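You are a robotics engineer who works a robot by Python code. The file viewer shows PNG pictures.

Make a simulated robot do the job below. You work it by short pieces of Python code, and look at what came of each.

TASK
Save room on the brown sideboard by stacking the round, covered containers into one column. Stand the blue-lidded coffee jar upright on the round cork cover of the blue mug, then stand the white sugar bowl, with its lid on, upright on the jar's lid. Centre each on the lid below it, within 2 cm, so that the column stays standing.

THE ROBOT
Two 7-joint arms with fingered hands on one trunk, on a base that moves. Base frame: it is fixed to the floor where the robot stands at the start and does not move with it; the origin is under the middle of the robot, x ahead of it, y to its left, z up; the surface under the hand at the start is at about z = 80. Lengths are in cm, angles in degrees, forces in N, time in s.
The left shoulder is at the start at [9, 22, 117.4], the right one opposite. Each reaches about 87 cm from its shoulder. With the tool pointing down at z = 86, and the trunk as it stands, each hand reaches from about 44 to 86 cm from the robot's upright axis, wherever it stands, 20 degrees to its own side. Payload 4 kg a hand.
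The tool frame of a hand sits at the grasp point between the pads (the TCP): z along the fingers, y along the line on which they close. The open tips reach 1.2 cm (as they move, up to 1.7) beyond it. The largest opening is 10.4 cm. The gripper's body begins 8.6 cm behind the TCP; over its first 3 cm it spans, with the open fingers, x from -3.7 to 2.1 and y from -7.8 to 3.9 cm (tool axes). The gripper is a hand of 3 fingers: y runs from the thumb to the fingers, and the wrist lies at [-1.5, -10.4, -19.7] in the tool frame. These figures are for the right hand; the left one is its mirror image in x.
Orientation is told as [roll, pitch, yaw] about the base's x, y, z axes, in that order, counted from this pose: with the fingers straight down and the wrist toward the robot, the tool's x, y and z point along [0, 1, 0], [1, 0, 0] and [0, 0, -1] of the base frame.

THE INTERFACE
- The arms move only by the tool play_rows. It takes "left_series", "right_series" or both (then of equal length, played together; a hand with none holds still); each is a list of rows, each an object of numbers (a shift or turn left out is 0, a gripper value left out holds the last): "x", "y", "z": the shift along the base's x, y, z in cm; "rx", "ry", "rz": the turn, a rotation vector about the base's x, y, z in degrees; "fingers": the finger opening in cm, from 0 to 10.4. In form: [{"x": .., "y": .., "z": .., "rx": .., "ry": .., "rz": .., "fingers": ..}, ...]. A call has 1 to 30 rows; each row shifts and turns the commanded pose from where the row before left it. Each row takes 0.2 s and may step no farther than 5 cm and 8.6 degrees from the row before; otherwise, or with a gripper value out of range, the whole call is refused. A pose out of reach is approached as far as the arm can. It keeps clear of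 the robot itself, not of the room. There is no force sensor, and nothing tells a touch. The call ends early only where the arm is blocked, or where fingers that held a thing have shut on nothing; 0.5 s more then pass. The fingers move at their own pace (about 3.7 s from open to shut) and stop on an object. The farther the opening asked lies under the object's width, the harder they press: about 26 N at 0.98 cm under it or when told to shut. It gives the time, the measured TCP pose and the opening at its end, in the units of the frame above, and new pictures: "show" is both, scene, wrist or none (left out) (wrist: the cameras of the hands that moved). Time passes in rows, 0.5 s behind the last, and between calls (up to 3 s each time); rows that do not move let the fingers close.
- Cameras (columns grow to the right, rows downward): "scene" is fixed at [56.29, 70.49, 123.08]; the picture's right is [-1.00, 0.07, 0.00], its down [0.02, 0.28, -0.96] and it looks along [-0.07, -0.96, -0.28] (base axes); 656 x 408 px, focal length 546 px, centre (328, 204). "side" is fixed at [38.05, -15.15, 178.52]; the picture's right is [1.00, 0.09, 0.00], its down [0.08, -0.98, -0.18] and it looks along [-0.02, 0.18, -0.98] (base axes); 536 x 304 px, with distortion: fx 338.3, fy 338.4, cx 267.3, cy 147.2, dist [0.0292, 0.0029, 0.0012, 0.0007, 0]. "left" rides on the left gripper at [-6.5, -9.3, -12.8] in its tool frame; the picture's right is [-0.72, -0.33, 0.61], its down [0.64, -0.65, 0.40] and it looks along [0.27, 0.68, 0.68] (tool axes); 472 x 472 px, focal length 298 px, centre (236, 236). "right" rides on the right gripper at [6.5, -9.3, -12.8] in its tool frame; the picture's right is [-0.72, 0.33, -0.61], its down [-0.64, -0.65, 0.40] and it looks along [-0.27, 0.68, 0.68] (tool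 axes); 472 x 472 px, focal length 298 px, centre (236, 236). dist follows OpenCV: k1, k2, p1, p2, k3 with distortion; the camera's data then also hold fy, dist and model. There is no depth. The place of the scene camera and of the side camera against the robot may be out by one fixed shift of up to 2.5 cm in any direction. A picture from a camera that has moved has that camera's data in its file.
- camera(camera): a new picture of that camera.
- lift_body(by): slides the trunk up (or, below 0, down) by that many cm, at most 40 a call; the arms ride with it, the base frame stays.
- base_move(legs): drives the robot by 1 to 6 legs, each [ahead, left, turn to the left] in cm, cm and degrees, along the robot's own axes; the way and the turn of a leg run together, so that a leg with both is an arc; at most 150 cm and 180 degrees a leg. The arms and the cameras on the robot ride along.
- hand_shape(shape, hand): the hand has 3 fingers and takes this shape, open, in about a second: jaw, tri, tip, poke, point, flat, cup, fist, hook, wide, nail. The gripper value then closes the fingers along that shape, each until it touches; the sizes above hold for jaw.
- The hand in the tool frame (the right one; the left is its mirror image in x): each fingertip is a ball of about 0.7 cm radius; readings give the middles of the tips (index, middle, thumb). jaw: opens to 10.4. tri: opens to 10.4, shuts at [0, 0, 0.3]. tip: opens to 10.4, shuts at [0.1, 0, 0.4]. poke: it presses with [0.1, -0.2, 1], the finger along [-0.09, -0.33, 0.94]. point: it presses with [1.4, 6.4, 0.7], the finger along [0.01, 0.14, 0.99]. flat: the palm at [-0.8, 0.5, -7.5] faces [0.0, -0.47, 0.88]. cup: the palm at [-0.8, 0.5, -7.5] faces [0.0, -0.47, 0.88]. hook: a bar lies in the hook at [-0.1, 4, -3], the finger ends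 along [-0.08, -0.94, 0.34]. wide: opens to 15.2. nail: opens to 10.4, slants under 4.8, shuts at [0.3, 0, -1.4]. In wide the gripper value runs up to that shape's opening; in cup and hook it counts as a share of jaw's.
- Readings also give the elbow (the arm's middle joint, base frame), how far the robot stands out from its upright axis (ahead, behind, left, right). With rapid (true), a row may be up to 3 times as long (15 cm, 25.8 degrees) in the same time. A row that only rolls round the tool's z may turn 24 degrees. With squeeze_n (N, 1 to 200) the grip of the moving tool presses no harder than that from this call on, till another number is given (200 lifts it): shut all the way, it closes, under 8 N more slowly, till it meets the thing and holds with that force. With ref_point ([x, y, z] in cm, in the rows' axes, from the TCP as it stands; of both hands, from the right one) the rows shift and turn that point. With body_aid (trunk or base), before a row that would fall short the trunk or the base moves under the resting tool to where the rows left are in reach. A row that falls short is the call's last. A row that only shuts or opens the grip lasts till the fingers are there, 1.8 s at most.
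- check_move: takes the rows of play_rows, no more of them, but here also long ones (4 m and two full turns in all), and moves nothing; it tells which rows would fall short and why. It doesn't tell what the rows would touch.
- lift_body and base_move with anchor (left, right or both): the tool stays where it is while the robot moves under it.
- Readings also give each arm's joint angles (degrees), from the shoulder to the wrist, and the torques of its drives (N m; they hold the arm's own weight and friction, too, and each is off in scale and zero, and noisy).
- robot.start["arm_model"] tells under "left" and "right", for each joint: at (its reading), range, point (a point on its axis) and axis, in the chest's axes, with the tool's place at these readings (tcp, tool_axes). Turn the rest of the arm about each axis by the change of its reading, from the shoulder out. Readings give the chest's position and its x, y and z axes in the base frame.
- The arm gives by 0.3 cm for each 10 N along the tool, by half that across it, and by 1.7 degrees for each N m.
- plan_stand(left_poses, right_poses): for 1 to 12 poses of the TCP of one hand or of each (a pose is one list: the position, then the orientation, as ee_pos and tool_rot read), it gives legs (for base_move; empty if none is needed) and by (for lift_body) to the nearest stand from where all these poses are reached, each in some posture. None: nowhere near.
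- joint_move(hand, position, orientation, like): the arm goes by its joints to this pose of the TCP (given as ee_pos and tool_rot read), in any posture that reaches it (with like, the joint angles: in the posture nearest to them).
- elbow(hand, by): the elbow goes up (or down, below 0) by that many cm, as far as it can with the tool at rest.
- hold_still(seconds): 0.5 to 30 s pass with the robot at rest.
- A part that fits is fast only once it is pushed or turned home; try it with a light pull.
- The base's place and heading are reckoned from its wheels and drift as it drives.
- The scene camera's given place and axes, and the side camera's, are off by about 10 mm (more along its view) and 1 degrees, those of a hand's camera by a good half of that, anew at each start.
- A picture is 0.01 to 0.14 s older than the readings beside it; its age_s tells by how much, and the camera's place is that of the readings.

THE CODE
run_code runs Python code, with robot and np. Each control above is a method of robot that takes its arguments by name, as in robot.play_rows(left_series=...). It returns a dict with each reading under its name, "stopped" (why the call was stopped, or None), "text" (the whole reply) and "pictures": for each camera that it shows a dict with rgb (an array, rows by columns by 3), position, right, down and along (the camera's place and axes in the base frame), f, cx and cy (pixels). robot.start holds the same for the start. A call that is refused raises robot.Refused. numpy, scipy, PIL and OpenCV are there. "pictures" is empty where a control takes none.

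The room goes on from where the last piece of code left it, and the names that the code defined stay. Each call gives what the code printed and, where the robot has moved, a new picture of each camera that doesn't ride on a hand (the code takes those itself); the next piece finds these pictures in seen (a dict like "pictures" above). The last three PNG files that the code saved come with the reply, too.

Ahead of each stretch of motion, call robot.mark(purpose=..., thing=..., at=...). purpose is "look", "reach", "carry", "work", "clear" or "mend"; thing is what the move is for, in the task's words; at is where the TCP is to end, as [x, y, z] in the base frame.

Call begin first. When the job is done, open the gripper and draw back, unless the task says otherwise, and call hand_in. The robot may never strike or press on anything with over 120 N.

Request:
begin()

```text
The code runs in /workdir/runs/start0.
t: 0.0
left_ee_pos: [58.67, 11.9, 113.61]
left_tool_rot: [0.1, 0.1, 0.0]
left_width: 10.39
left_shape: jaw
left_fingertips: [[-0.61, 5.77, 0.33], [1.11, 5.91, 0.4], [0.1, -5.87, 0.24]]
left_joint angles: [77.0, 52.3, -40.2, 106.8, 62.8, -101.3, 59.4]
left_joint torques: [17.5, 3.93, 5.41, -0.36, -0.4, 0.28, 0.09]
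left_elbow: [35.99, 39.29, 118.41]
right_ee_pos: [55.33, -25.43, 112.18]
right_tool_rot: [0.0, 0.1, 0.0]
right_width: 10.36
right_shape: jaw
right_fingertips: [[0.61, 5.79, 0.35], [-1.14, 5.9, 0.42], [-0.05, -5.95, 0.17]]
right_joint angles: [58.6, 71.7, -25.0, 115.3, -109.6, 94.8, -131.9]
right_joint torques: [11.25, 8.15, 6.77, -0.27, -0.33, -0.6, 0.0]
right_elbow: [27.27, -48.69, 116.98]
trunk travel left (down, up): [-57.3, 36.7]
robot x, y, heading: [0.14, 0.17, -0.1]
stands out: [66.2, 30.5, 46.7, 56.6]
chest position: [0.25, -0.14, 115.75]
chest axes: [[1.0, 0.0, -0.0027], [0.0, 1.0, 0.0006], [0.0027, -0.0006, 1.0]]
at 0 s; pictures: scene, side
```

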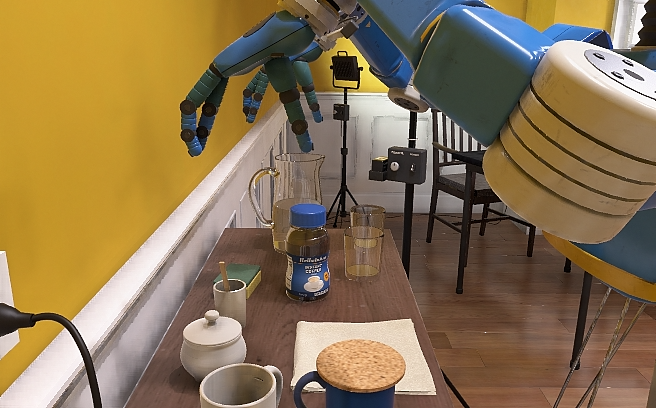

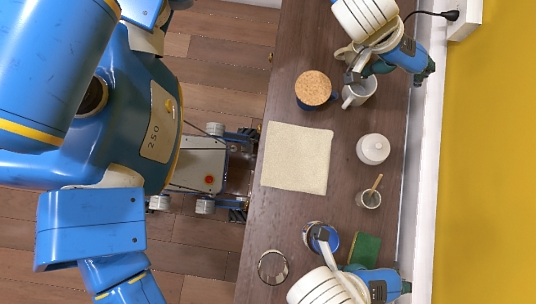

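```python
from PIL import Image
import cv2, json
S=robot.start
print(S.keys())
print(S['arm_model'])
P={}
for c in ['scene','side','left','right']:
    r=robot.camera(camera=c)
    P[c]=r['pictures'][c]
    print(c,{k:v for k,v in P[c].items() if k!='rgb'})
def save(p,name,s=2,box=None):
    im=Image.fromarray(np.asarray(p['rgb']).astype('uint8'))
    if box: im=im.crop(box)
    im=im.resize((int(im.width*s),int(im.height*s)),Image.LANCZOS); im.save(name)
save(P['left'],'l.png');save(P['right'],'r.png');save(P['side'],'s.png',3)
```

```text
dict_keys(['stopped', 'text', 't', 'left_ee_pos', 'left_tool_rot', 'left_width', 'left_shape', 'left_fingertips', 'left_joint angles', 'left_joint torques', 'left_elbow', 'right_ee_pos', 'right_tool_rot', 'right_width', 'right_shape', 'right_fingertips', 'right_joint angles', 'right_joint torques', 'right_elbow', 'trunk travel left (down, up)', 'robot x, y, heading', 'stands out', 'chest position', 'chest axes', 'pictures', 'arm_model'])
{'left': {'at': [77.05, 52.3, -40.17, 106.78, 62.84, -101.3, 59.41], 'range': [[-66.0, 170.0], [-23.0, 147.0], [-147.0, 147.0], [2.0, 144.0], [-164.0, 164.0], [-115.0, 115.0], [-172.0, 172.0]], 'point': [[6.68, 15.57, 0.1], [8.69, 22.1, 1.63], [16.35, 27.89, 1.6], [35.8, 39.31, 2.96], [41.4, 31.8, 8.06], [47.47, 13.44, 18.03], [50.8, 13.44, 13.65]], 'axis': [[0.0008, -0.9555, -0.2949], [0.2216, -0.2874, 0.9318], [-0.7973, -0.6036, 0.0034], [0.2861, -0.3828, -0.8784], [-0.2787, 0.8439, -0.4585], [-0.6851, -0.5093, -0.5209], [-0.6054, 0.0003, 0.7959]], 'slides': [False, False, False, False, False, False, False], 'tcp': [58.0, 11.92, -1.64], 'tool_axes': [[-0.0002, 1.0, -0.0006], [1.0, 0.0002, 0.0045], [0.0045, -0.0006, -1.0]]}, 'right': {'at': [58.57, 71.68, -25.02, 115.31, -109.58, 94.76, -131.93], 'range':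 [[-66.0, 170.0], [-23.0, 147.0], [-147.0, 147.0], [2.0, 144.0], [-164.0, 164.0], [-115.0, 115.0], [-172.0, 172.0]], 'point': [[6.68, -15.43, 0.11], [8.44, -22.14, 1.07], [13.2, -30.46, 0.62], [26.6, -48.66, 1.06], [33.84, -42.89, 6.37], [44.28, -26.75, 16.57], [47.6, -26.75, 12.19]], 'axis': [[-0.0008, -0.9552, 0.2961], [-0.5193, -0.2526, -0.8164], [0.4957, -0.8672, -0.0469], [-0.4112, -0.2819, 0.8669], [0.4797, 0.7417, 0.4688], [-0.5925, 0.6679, -0.4504], [0.6051, -0.0001, -0.7962]], 'slides': [False, False, False, False, False, False, False], 'tcp': [54.8, -25.24, -3.12], 'tool_axes': [[-0.0004, 1.0, -0.0004], [1.0, 0.0004, 0.0041], [0.0041, -0.0004, -1.0]]}}
scene {'position': array([ 56.29,  70.49, 123.08]), 'right': array([-0.9976,  0.069 ,  0.    ]), 'down': array([ 0.0195,  0.2827, -0.959 ]), 'along': array([-0.0661, -0.9567, -0.2834]), 'f': 546.2, 'cx': 328.0, 'cy': 204.0, 'age_s': 0.027}
side {'position': array([ 38.05, -15.15, 178.52]), 'right': array([0.9964, 0.0853, 0.    ]), 'down': array([ 0.0839, -0.9805, -0.178 ]), 'along': array([-0.0152,  0.1773, -0.984 ]), 'f': 338.3, 'cx': 267.3, 'cy': 147.2, 'fy': 338.4, 'dist': array([0.0292, 0.0029, 0.0012, 0.0007, 0.    ]), 'model': 'radial', 'age_s': 0.041}
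left {'position': array([ 49.29,   5.19, 126.72]), 'right': array([-0.327 , -0.7187, -0.6136]), 'down': array([-0.6529,  0.6413, -0.4031]), 'along': array([ 0.6833,  0.2687, -0.679 ]), 'f': 297.9, 'cx': 236.0, 'cy': 236.0, 'age_s': 0.024}
right {'position': array([ 46.09, -19.  , 125.05]), 'right': array([ 0.3278, -0.7197,  0.612 ]), 'down': array([-0.6545, -0.6401, -0.4022]), 'along': array([ 0.6813, -0.2687, -0.6809]), 'f': 297.9, 'cx': 236.0, 'cy': 236.0, 'age_s': 0.019}
at 0 s; pictures: l.png, r.png, s.png
```

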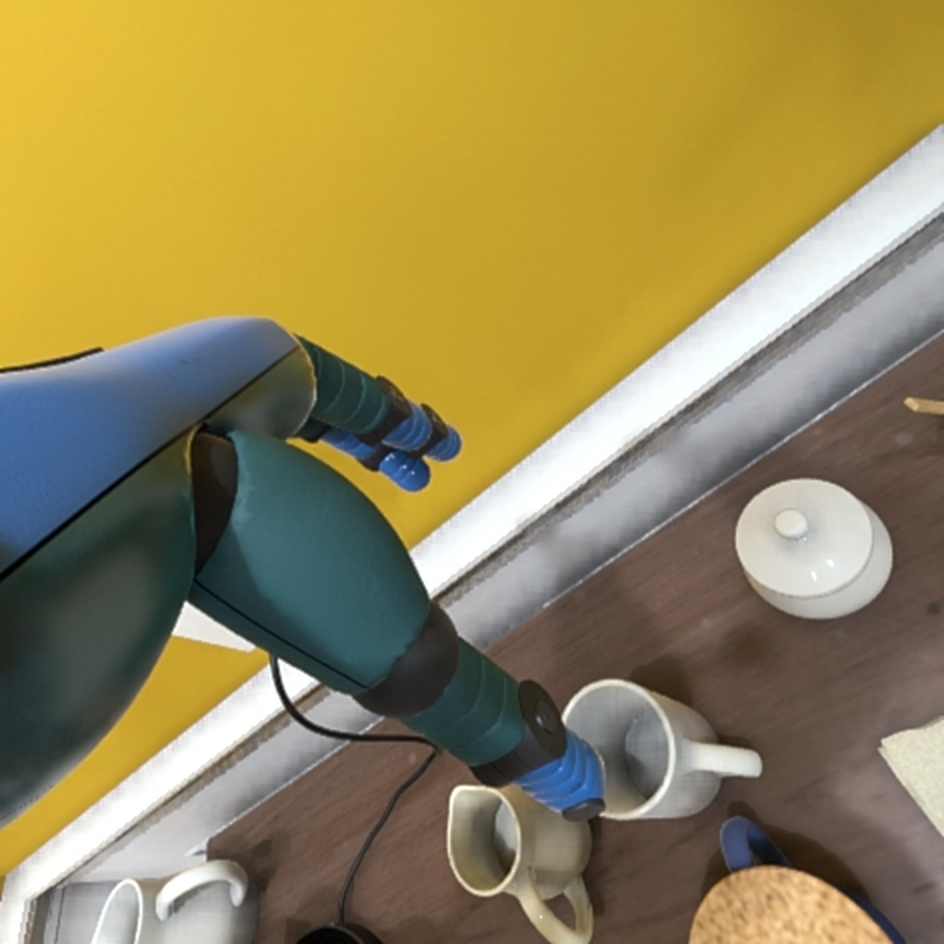

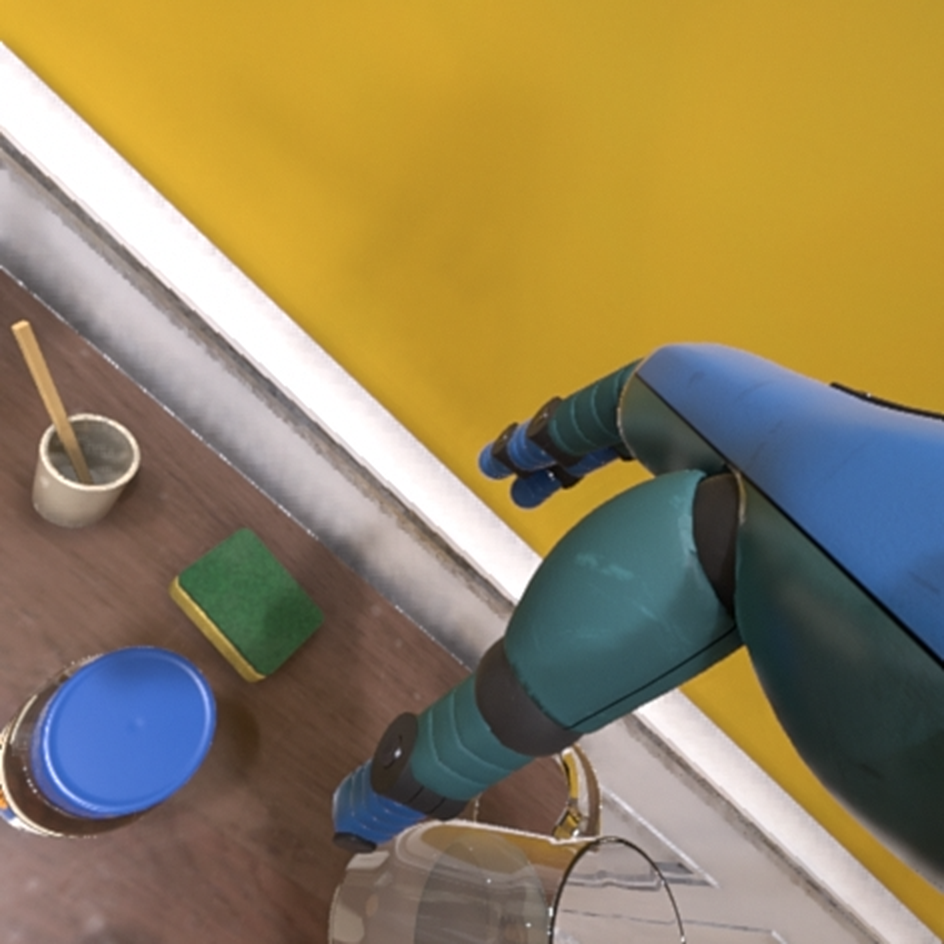

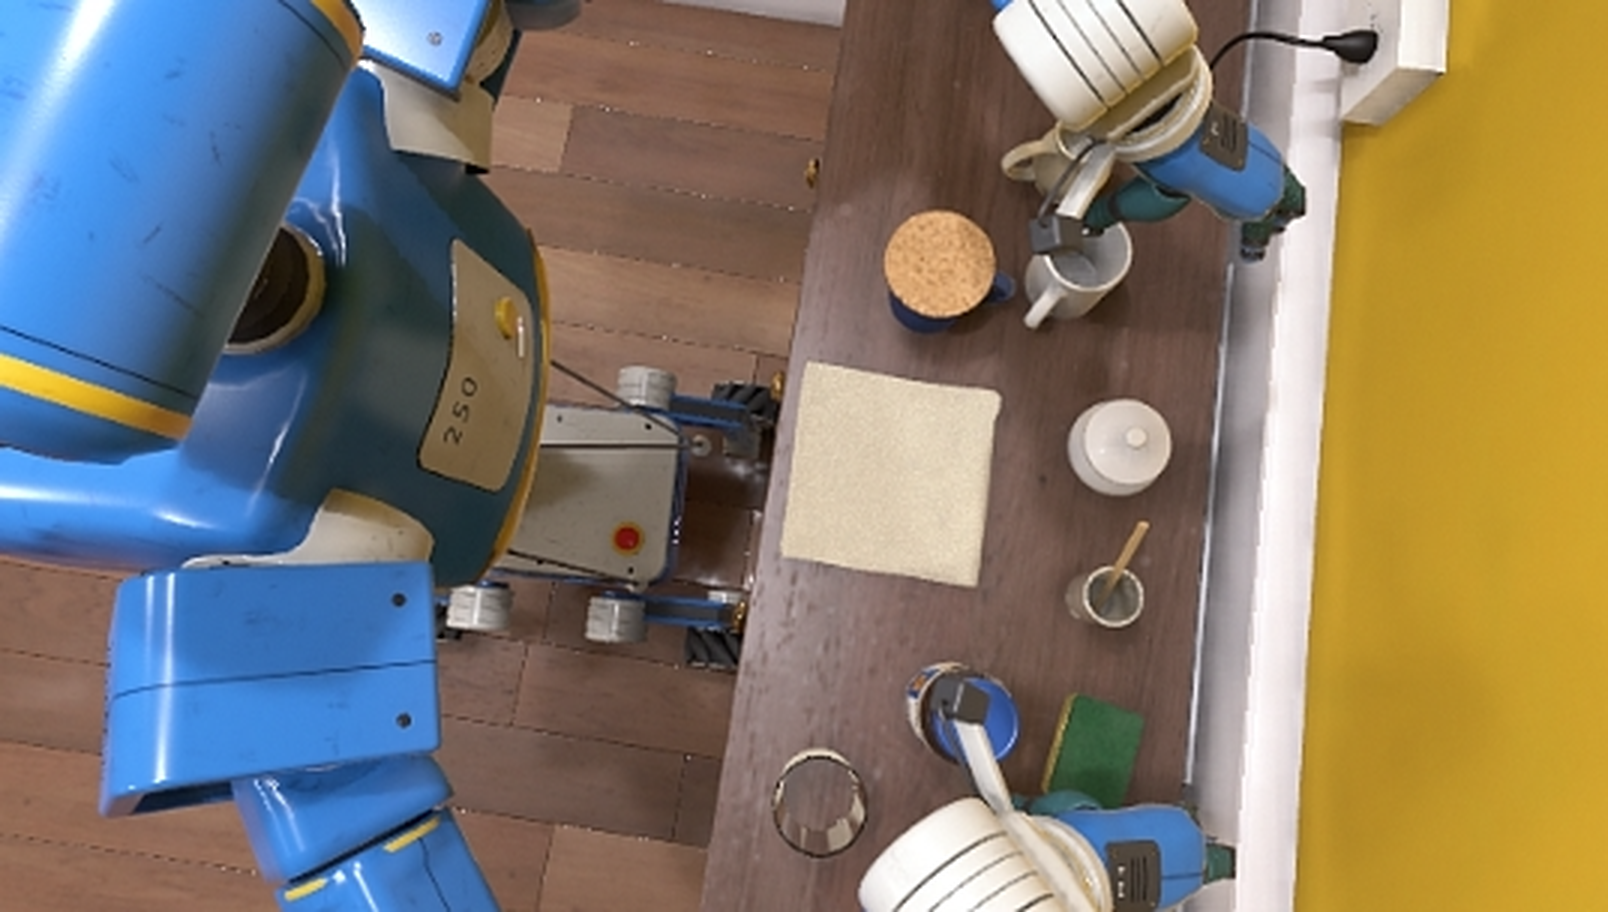

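```python
save(P['scene'],'a.png',5,(160,140,440,408));save(P['scene'],'b.png',2.5)
save(P['side'],'c.png',6,(240,50,420,304))
```

```text
at 0 s; pictures: a.png, b.png, c.png
```

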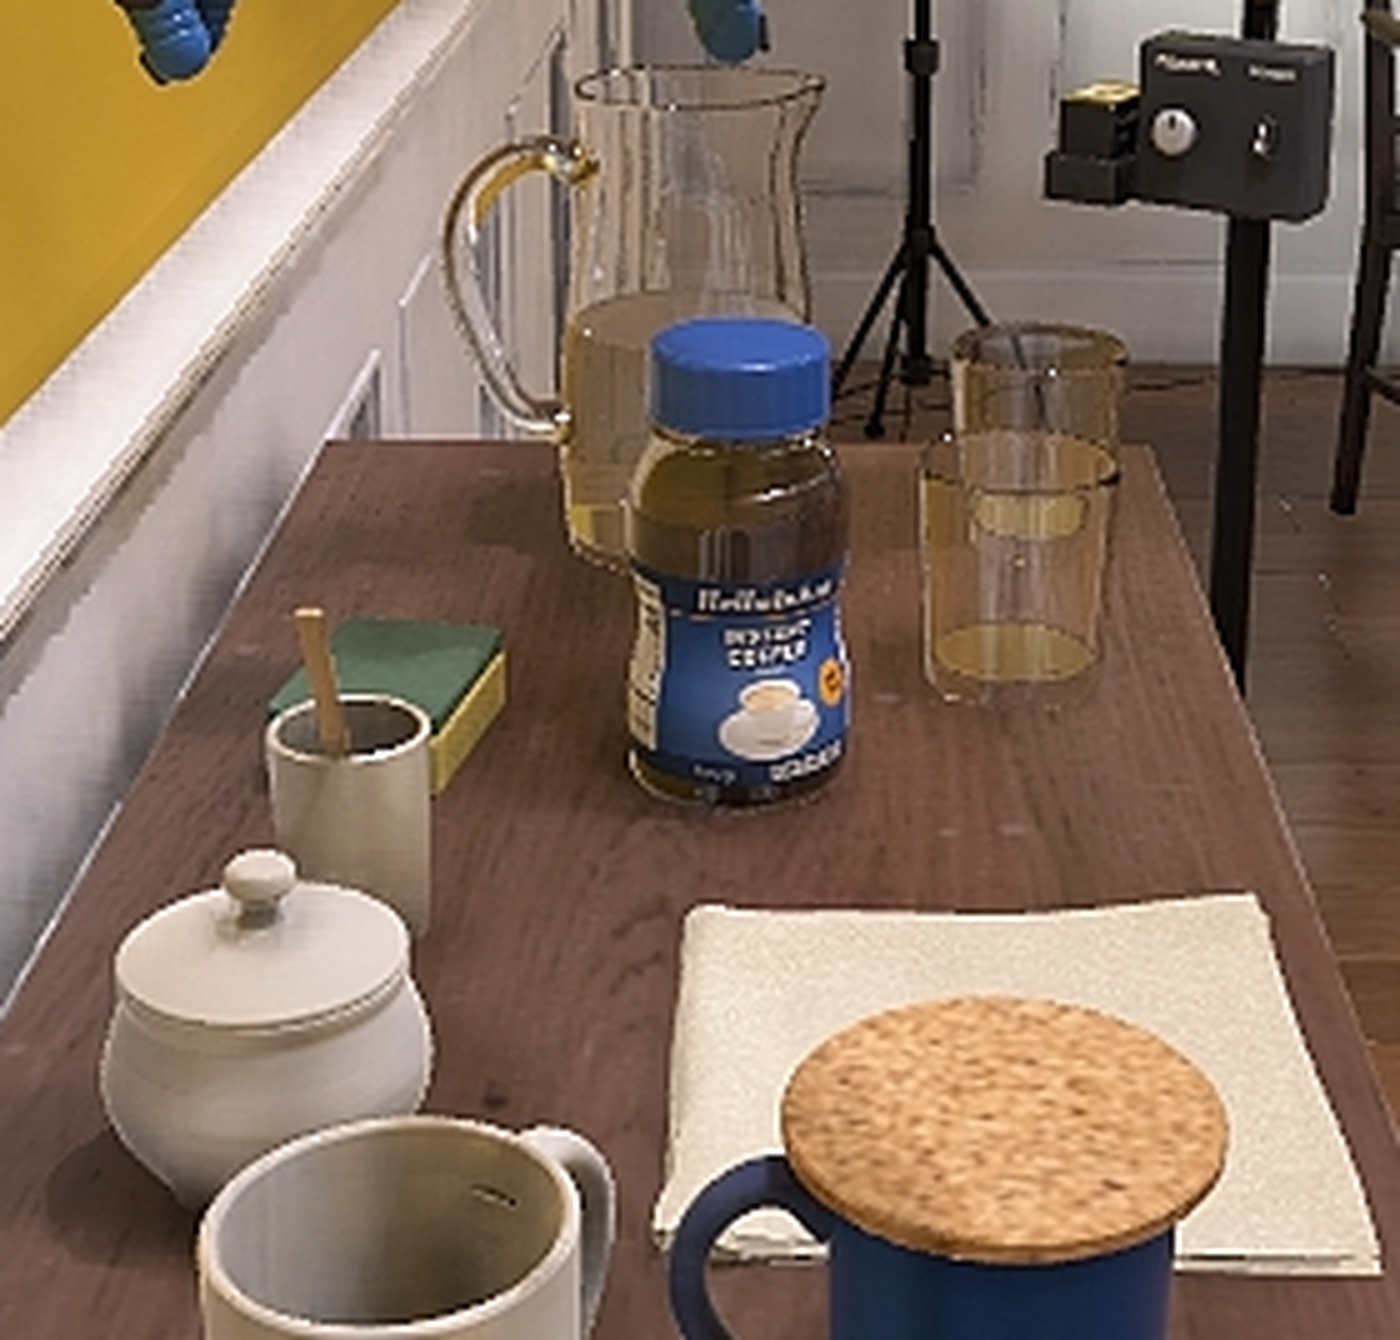

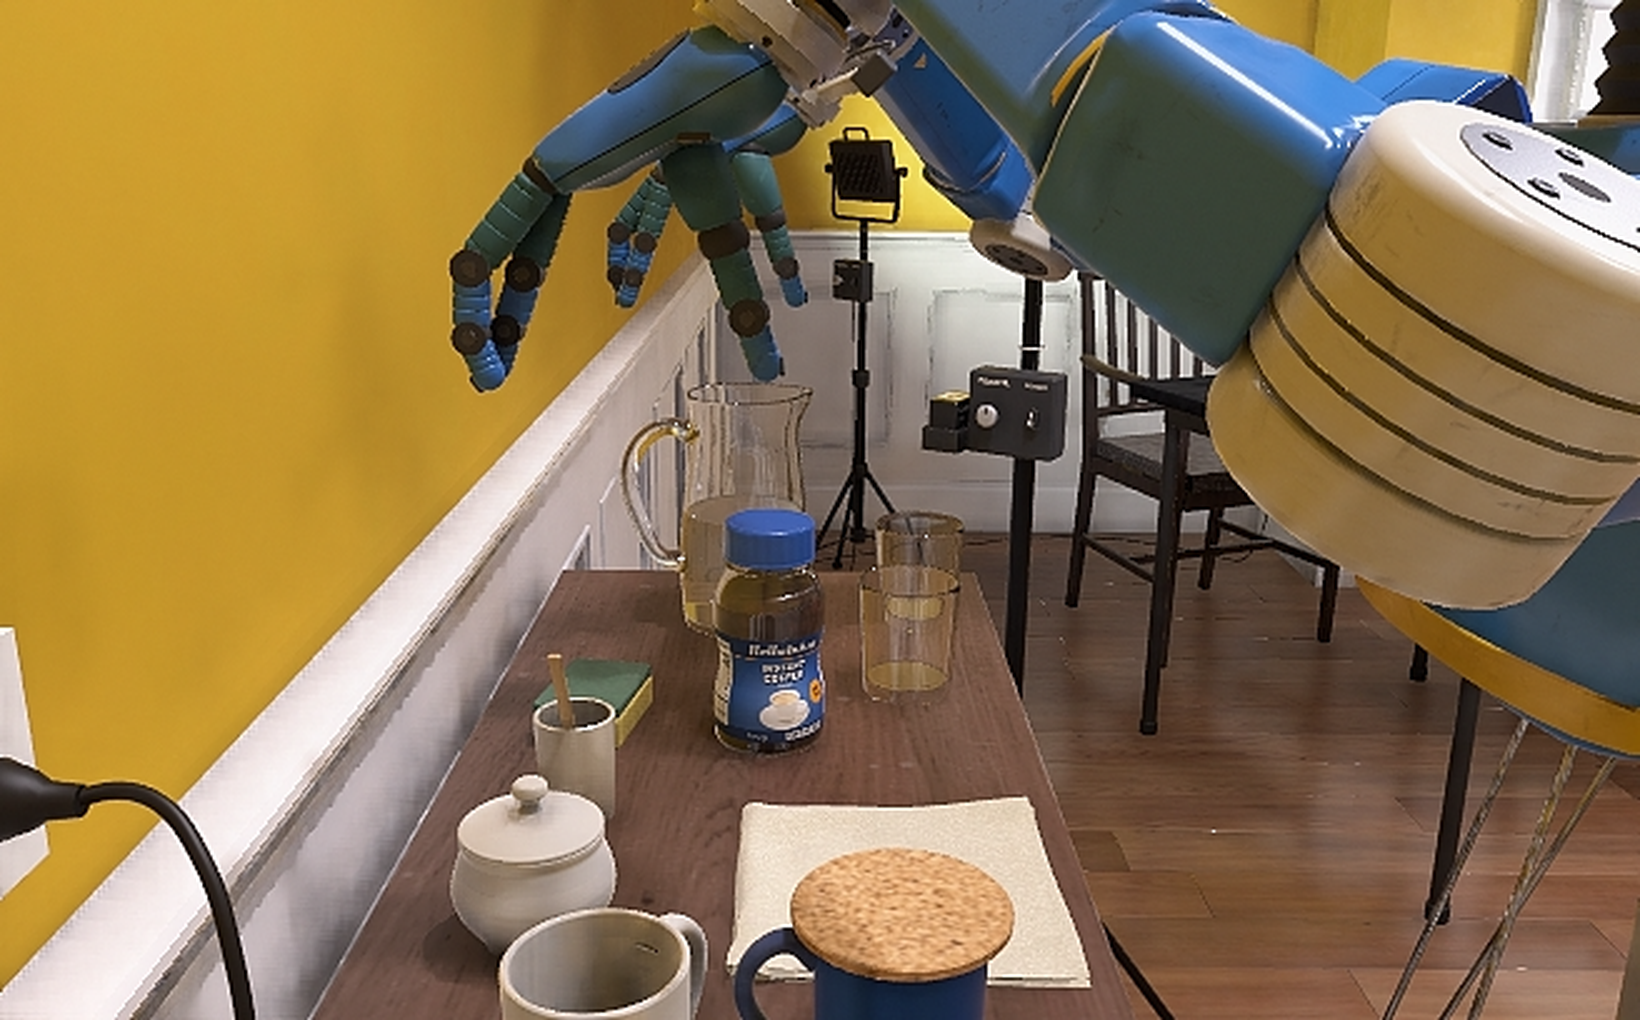

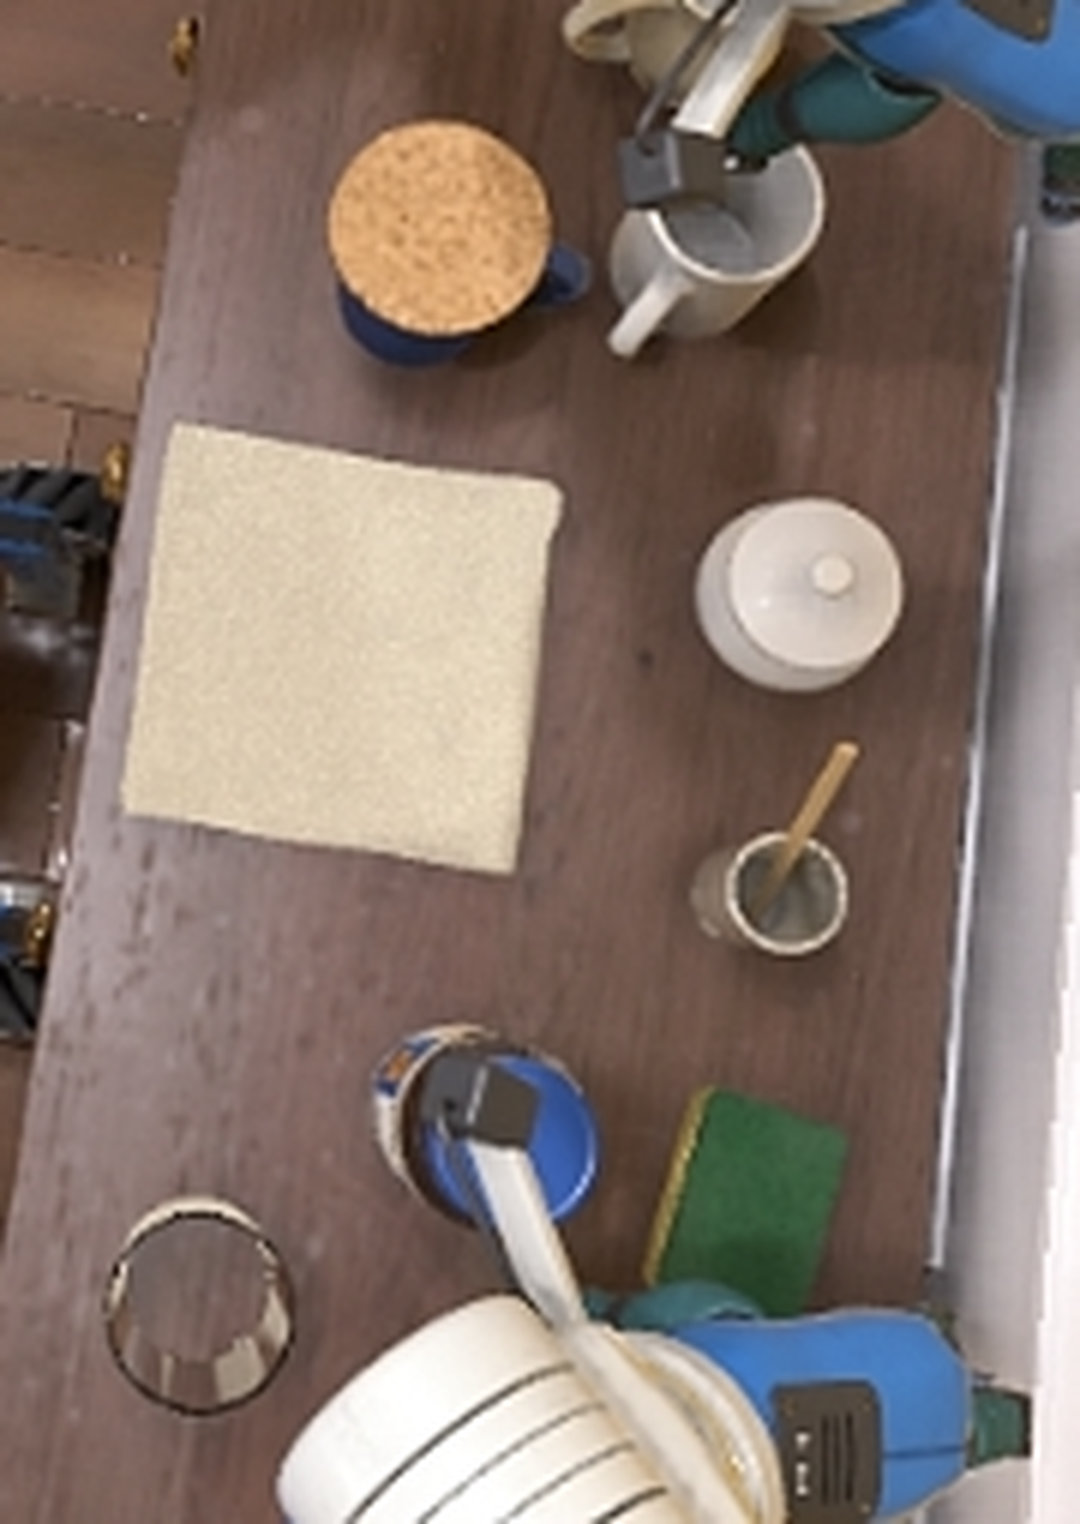

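```python
from scipy.optimize import least_squares
from scipy.spatial.transform import Rotation as Rot
R0=np.array([[0,1,0],[1,0,0],[0,0,-1.]]).T
def toolR(rpy): return Rot.from_euler('xyz',rpy,degrees=True).as_matrix()@R0
def rpy_of(R): return Rot.from_matrix(R@R0.T).as_euler('xyz',degrees=True)
def camRt(p,d=None):
    R=np.array([p['right'],p['down'],p['along']]).T; t=np.array(p['position'],float)
    if d is not None:
        t=t+R@d[:3]; R=R@Rot.from_rotvec(np.radians(d[3:6])).as_matrix()
    return R,t
def proj(p,X,d=None):
    R,t=camRt(p,d); q=(np.atleast_2d(X)-t)@R
    x=q[:,0]/q[:,2];y=q[:,1]/q[:,2]
    if 'dist' in p:
        k1,k2,p1,p2,k3=p['dist'];r2=x*x+y*y;k=1+k1*r2+k2*r2**2+k3*r2**3
        x,y=x*k+2*p1*x*y+p2*(r2+2*x*x),y*k+p1*(r2+2*y*y)+2*p2*x*y
    o=np.c_[p['f']*x+p['cx'],p.get('fy',p['f'])*y+p['cy']]
    return o if np.ndim(X)>1 else o[0]
def ray(p,uv,d=None):
    R,t=camRt(p,d)
    if 'dist' in p:
        K=np.array([[p['f'],0,p['cx']],[0,p['fy'],p['cy']],[0,0,1]])
        x,y=cv2.undistortPoints(np.array([[uv]],float),K,np.array(p['dist']))[0,0]
    else: x,y=(uv[0]-p['cx'])/p['f'],(uv[1]-p['cy'])/p['f']
    v=R@np.array([x,y,1]);return t,v/np.linalg.norm(v)
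def onz(p,uv,z,d=None):
    t,v=ray(p,uv,d);return t+v*(z-t[2])/v[2]
def tips(r,h):
    return np.array(r[h+'_ee_pos'])+np.array(r[h+'_fingertips'])@toolR(r[h+'_tool_rot']).T
A=lambda x,y:('scene',(160+x/5,140+y/5)); B=lambda x,y:('scene',(x/2.5,y/2.5))
C=lambda x,y:('side',(240+x/6,50+y/6)); L=lambda x,y:('left',(x/2,y/2)); Rr=lambda x,y:('right',(x/2,y/2))
obs={'cork':[A(1005,1117),C(441,227)],
'knob':[A(260,873),C(832,574),L(791,523)],
'jarlid':[A(741,343),Rr(135,724),C(515,1140)],
'spoon':[A(309,611),C(848,748),L(908,403),Rr(20,325)],
'cup':[A(348,727),C(787,893),Rr(90,450)],
'c1':[A(655,1235),C(560,487),L(880,748)],
'c2':[A(693,908),C(513,875)],'c3':[A(1258,897),C(123,810)],'c4':[A(1380,1262),C(175,424)],
's1':[Rr(246,526),C(847,1135),A(268,708)],'s2':[Rr(325,619),A(345,620)],'s3':[Rr(264,676),A(503,628)],'s4':[Rr(177,577),C(708,1090)],
'wmug':[A(390,1225),C(735,195),L(615,748)],
'glass':[A(1020,463),C(200,1312)]}
for h in ['left','right']:
    T=tips(S,h);print(h,T.round(1)); 
    print(' scene*2.5',(proj(P['scene'],T)*2.5).round(), ' own*2',(proj(P[h],T)*2).round(),' side*3',(proj(P['side'],T)*3).round())
def tri(os,D={}):
    M=np.zeros((3,3));b=np.zeros(3)
    for c,uv in os:
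        t,v=ray(P[c],uv,D.get(c));Q=np.eye(3)-np.outer(v,v);M+=Q;b+=Q@t
    return np.linalg.solve(M,b)
for k,o in obs.items():
    X=tri(o);print(k,X.round(1),[(proj(P[c],X)-uv).round(1) for c,uv in o])
save(P['scene'],'a.png',8,(165,60,335,170))
```

```text
left [[ 64.4  11.3 113.3]
 [ 64.6  13.  113.2]
 [ 52.8  12.  113.4]]
 scene*2.5 [[537. 344.]
 [528. 352.]
 [807. 341.]]  own*2 [[441. 456.]
 [408. 485.]
 [568. 806.]]  side*3 [[1228.  261.]
 [1230.  238.]
 [1054.  237.]]
right [[ 61.1 -24.8 111.8]
 [ 61.2 -26.6 111.7]
 [ 49.4 -25.5 112. ]]
 scene*2.5 [[655. 277.]
 [654. 275.]
 [824. 272.]]  own*2 [[501. 449.]
 [535. 480.]
 [369. 807.]]  side*3 [[1159.  817.]
 [1160.  847.]
 [ 969.  811.]]
cork [48.5 18.5 89.4] [array([5.1, 0.5]), array([2. , 0.4])]
knob [66.7  3.5 88.1] [array([4.3, 0.2]), array([-0. ,  2.2]), array([-7.6, -0.4])]
jarlid [ 52.6 -21.9  94.8] [array([4.8, 0.8]), array([  2.7, -13.1]), array([-0.3,  2.5])]
spoon [66.  -4.9 91.9] [array([4.7, 1.3]), array([-1.2,  2.7]), array([-5.3,  3.6]), array([ 5.8, -7.4])]
cup [ 65.7 -10.5  85.4] [array([4.7, 2.5]), array([-0.6,  1.4]), array([ 3.8, -7.3])]
c1 [55.9  8.5 79.8] [array([ 7.5, -0.2]), array([0.3, 2.2]), array([-10.1,  -4.1])]
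c2 [ 55.1 -10.1  79.1] [array([2.9, 0.5]), array([1.7, 0.3])]
c3 [36.3 -8.8 79.5] [array([4.9, 0.2]), array([2.6, 0.8])]
c4 [37.2 10.6 79.5] [array([6.7, 0.3]), array([2.7, 0.9])]
s1 [ 70.  -21.1  81.4] [array([ 1.9, -6. ]), array([-0.5,  1.6]), array([3.8, 2. ])]
s2 [ 68.1 -31.1  80.5] [array([ 4. , -4.6]), array([4.3, 2. ])]
s3 [ 61.7 -29.3  80.9] [array([ 4.6, -5.5]), array([4.5, 1.5])]
s4 [ 66.  -19.9  72.9] [array([-1.9, -0.9]), array([0.2, 1.1])]
wmug [61.5 20.8 88.7] [array([7.3, 1.6]), array([-0.2,  2.7]), array([-8.2, -3.2])]
glass [ 41.5 -30.2  87.2] [array([3.4, 0.3]), array([2.6, 0.7])]
at 0 s; pictures: a.png
```

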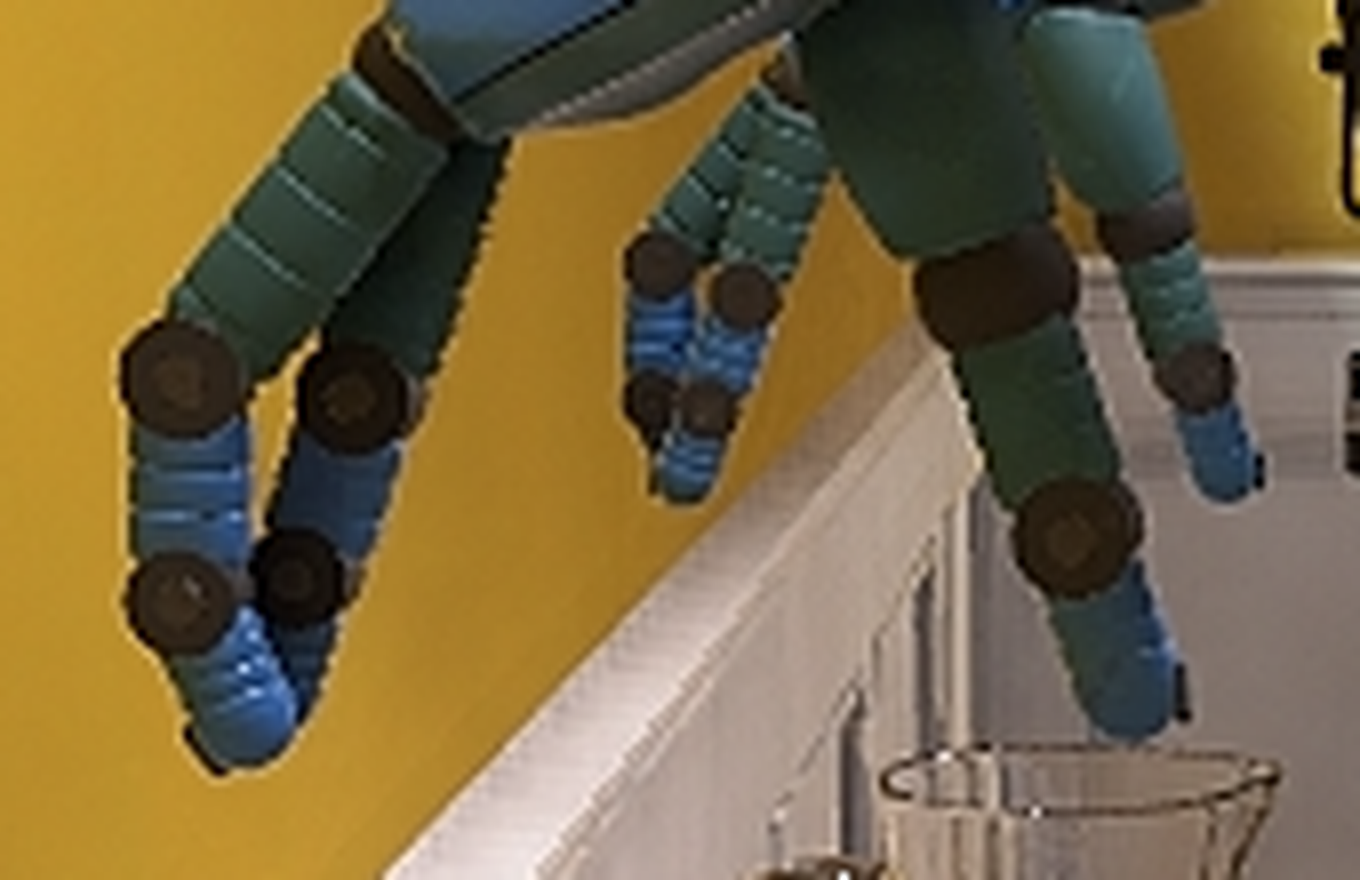

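```python
TL=tips(S,'left');TR=tips(S,'right')
E=lambda x,y:('scene',(165+x/8,60+y/8))
known=[(TL[1],E(245,718),1.5),(TL[2],E(1130,697),1.5),(TR[0],E(687,478),1),(TR[2],E(1228,477),1),
(TL[0],L(440,441),2),(TL[1],L(407,470),2),(TL[2],L(570,785),4),(TR[0],Rr(498,460),2),(TR[1],Rr(531,489),2),(TR[2],Rr(365,815),4)]
obs.pop('s4',None)
cams=['scene','side','left','right']
def ba(obs,known,P,extra=None):
    keys=list(obs)
    base=lambda c:c.rstrip('0123456789')
    x0=np.r_[np.zeros(24),np.concatenate([tri(obs[k]) for k in keys])]
    def f(x):
        D={c:x[6*i:6*i+6] for i,c in enumerate(cams)};X=x[24:].reshape(-1,3);r=[]
        for k,p in zip(keys,X):
            for c,uv in obs[k]: r+=list((proj(P[c],p,D[base(c)])-uv)/(0.7 if base(c)=='side' else 1.0))
        for p,(c,uv),s in known: r+=list((proj(P[c],p,D[base(c)])-uv)/s)
        for c in cams:
            r+=list(D[c]/(np.array([1.5,1.5,1.8,.8,.8,.8]) if c in('scene','side') else np.array([.35,.35,.5,.45,.45,.45])))
        if extra: r+=list(extra(dict(zip(keys,X)),D))
        return np.array(r)
    s=least_squares(f,x0,loss='soft_l1')
    x=s.x;cov=np.linalg.inv(s.jac.T@s.jac);sd=np.sqrt(np.diag(cov))[24:].reshape(-1,3)
    D={c:x[6*i:6*i+6] for i,c in enumerate(cams)};X=dict(zip(keys,x[24:].reshape(-1,3)))
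    for c in cams: print(c,D[c].round(2))
    for i,k in enumerate(keys): print(k,X[k].round(2),sd[i].round(2),[tuple((proj(P[c],X[k],D[base(c)])-uv).round(1).tolist()) for c,uv in obs[k]])
    print([tuple((proj(P[c],p,D[base(c)])-uv).round(1).tolist()) for p,(c,uv),s in known])
    return D,X
D,X=ba(obs,known,P)
```

```text
scene [ 1.68 -0.17 -0.82  0.88  0.28 -0.96]
side [-0.23  0.5   0.61 -0.19 -0.53 -0.23]
left [-0.04  0.51 -0.21  0.14  0.28  0.27]
right [ 0.1  -0.32 -0.51  0.15 -0.01  0.23]
cork [46.64 17.42 89.79] [0.22 0.32 0.31] [(-0.2, -0.0), (-0.3, -0.1)]
knob [65.09  3.15 88.87] [0.2  0.21 0.29] [(0.0, -0.0), (0.1, 0.1), (-0.0, 0.1)]
jarlid [ 51.35 -21.82  96.62] [0.17 0.19 0.28] [(-0.5, -0.1), (-0.4, 0.1), (0.1, 0.3)]
spoon [64.68 -5.   93.13] [0.19 0.2  0.27] [(-0.6, 0.6), (0.0, -0.1), (1.5, -0.0), (-0.1, -0.9)]
cup [ 64.21 -10.74  86.96] [0.21 0.22 0.31] [(0.1, -0.1), (0.2, -0.5), (0.2, 0.3)]
c1 [54.36  8.05 80.62] [0.22 0.24 0.37] [(0.6, 0.1), (0.1, 0.0), (-0.1, -0.3)]
c2 [ 53.16 -10.89  80.23] [0.24 0.29 0.4 ] [(-0.3, -0.1), (-0.3, -0.0)]
c3 [34.46 -9.56 80.97] [0.28 0.31 0.44] [(-0.3, -0.0), (-0.2, -0.1)]
c4 [35.3   9.62 80.32] [0.29 0.32 0.43] [(0.0, -0.0), (0.0, 0.0)]
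s1 [ 68.3  -21.05  83.17] [0.26 0.26 0.38] [(0.0, 0.5), (0.1, -0.3), (-0.2, -0.2)]
s2 [ 66.33 -30.04  82.85] [0.3  0.34 0.42] [(0.3, -0.4), (0.6, 0.3)]
s3 [ 60.18 -28.31  83.21] [0.25 0.3  0.41] [(0.0, -0.0), (0.0, 0.0)]
wmug [60.06 20.04 89.14] [0.2  0.26 0.3 ] [(0.4, 0.1), (0.1, 1.0), (-0.8, -0.0)]
glass [ 39.92 -30.4   89.16] [0.25 0.37 0.41] [(-0.2, -0.0), (-0.1, -0.0)]
[(-0.2, -0.1), (-0.3, -0.2), (0.8, 0.1), (0.3, -0.7), (-0.1, 1.3), (0.0, 1.4), (-1.5, -2.8), (-0.2, 0.2), (0.0, 0.5), (2.1, -1.7)]
at 0 s; pictures: none, as the robot has not moved
```

```python
from PIL import ImageDraw
def circ(c,r,z,n=90):
    a=np.linspace(0,2*np.pi,n);return np.c_[c[0]+r*np.cos(a),c[1]+r*np.sin(a),np.full(n,z)]
def over(p,d,curves,box=None,size=700,pad=12,dots=True):
    uv=[proj(p,np.atleast_2d(c),d) for c in curves]
    if box is None:
        al=np.vstack(uv);lo=al.min(0)-pad;hi=al.max(0)+pad;m=(lo+hi)/2;h=(hi-lo).max()/2
        box=(int(m[0]-h),int(m[1]-h),int(m[0]-h)+int(2*h),int(m[1]-h)+int(2*h))
    s=size/(box[3]-box[1])
    im=Image.fromarray(np.asarray(p['rgb']).astype('uint8')).crop(box);im=im.resize((int(round(im.width*s)),size),Image.BICUBIC)
    dr=ImageDraw.Draw(im);cols=['red','lime','cyan','magenta','yellow','orange']
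    for i,u in enumerate(uv):
        for x,y in (u-box[:2])*s:
            rr=1 if len(u)>5 else 3
            dr.ellipse([x-rr,y-rr,x+rr,y+rr],fill=cols[i%6])
    print('box',box,'scale',round(s,3))
    return im
def cat(ims,name):
    W=sum(i.width for i in ims);H=max(i.height for i in ims);o=Image.new('RGB',(W,H));x=0
    for i in ims:o.paste(i,(x,0));x+=i.width
    o.save(name)
bowl=X['knob'][:2];jar=X['jarlid'][:2];cork=X['cork'].copy()
bp=[(2.8,80.1),(4.55,83.5),(4.0,86.8),(0.95,88.9)]
cat([over(P[c],D[c],[circ(bowl,r,z,60) for r,z in bp],size=620) for c in ['scene','side','left']],'a.png')
jp=[(3.15,96.5),(3.15,93.9),(4,91),(3.75,86),(4,81.3),(3.5,80.1)]
cat([over(P[c],D[c],[circ(jar,r,z,50) for r,z in jp],size=620) for c in ['scene','side','right']],'b.png')
mp=[(4.95,89.8),(4.95,89.3),(3.9,80.1)]
cat([over(P[c],D[c],[circ(cork,r,z,50) for r,z in mp],size=620) for c in ['scene','side','left']],'c.png')
```

```text
box (165, 299, 261, 395) scale 6.458
box (344, 119, 402, 177) scale 10.69
box (354, 221, 458, 325) scale 5.962
box (246, 192, 368, 314) scale 5.082
box (290, 207, 351, 268) scale 10.164
box (-18, 301, 120, 439) scale 4.493
box (289, 328, 432, 471) scale 4.336
box (280, 58, 344, 122) scale 9.688
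box (321, 423, 493, 595) scale 3.605
at 0 s; pictures: a.png, b.png, c.png
```

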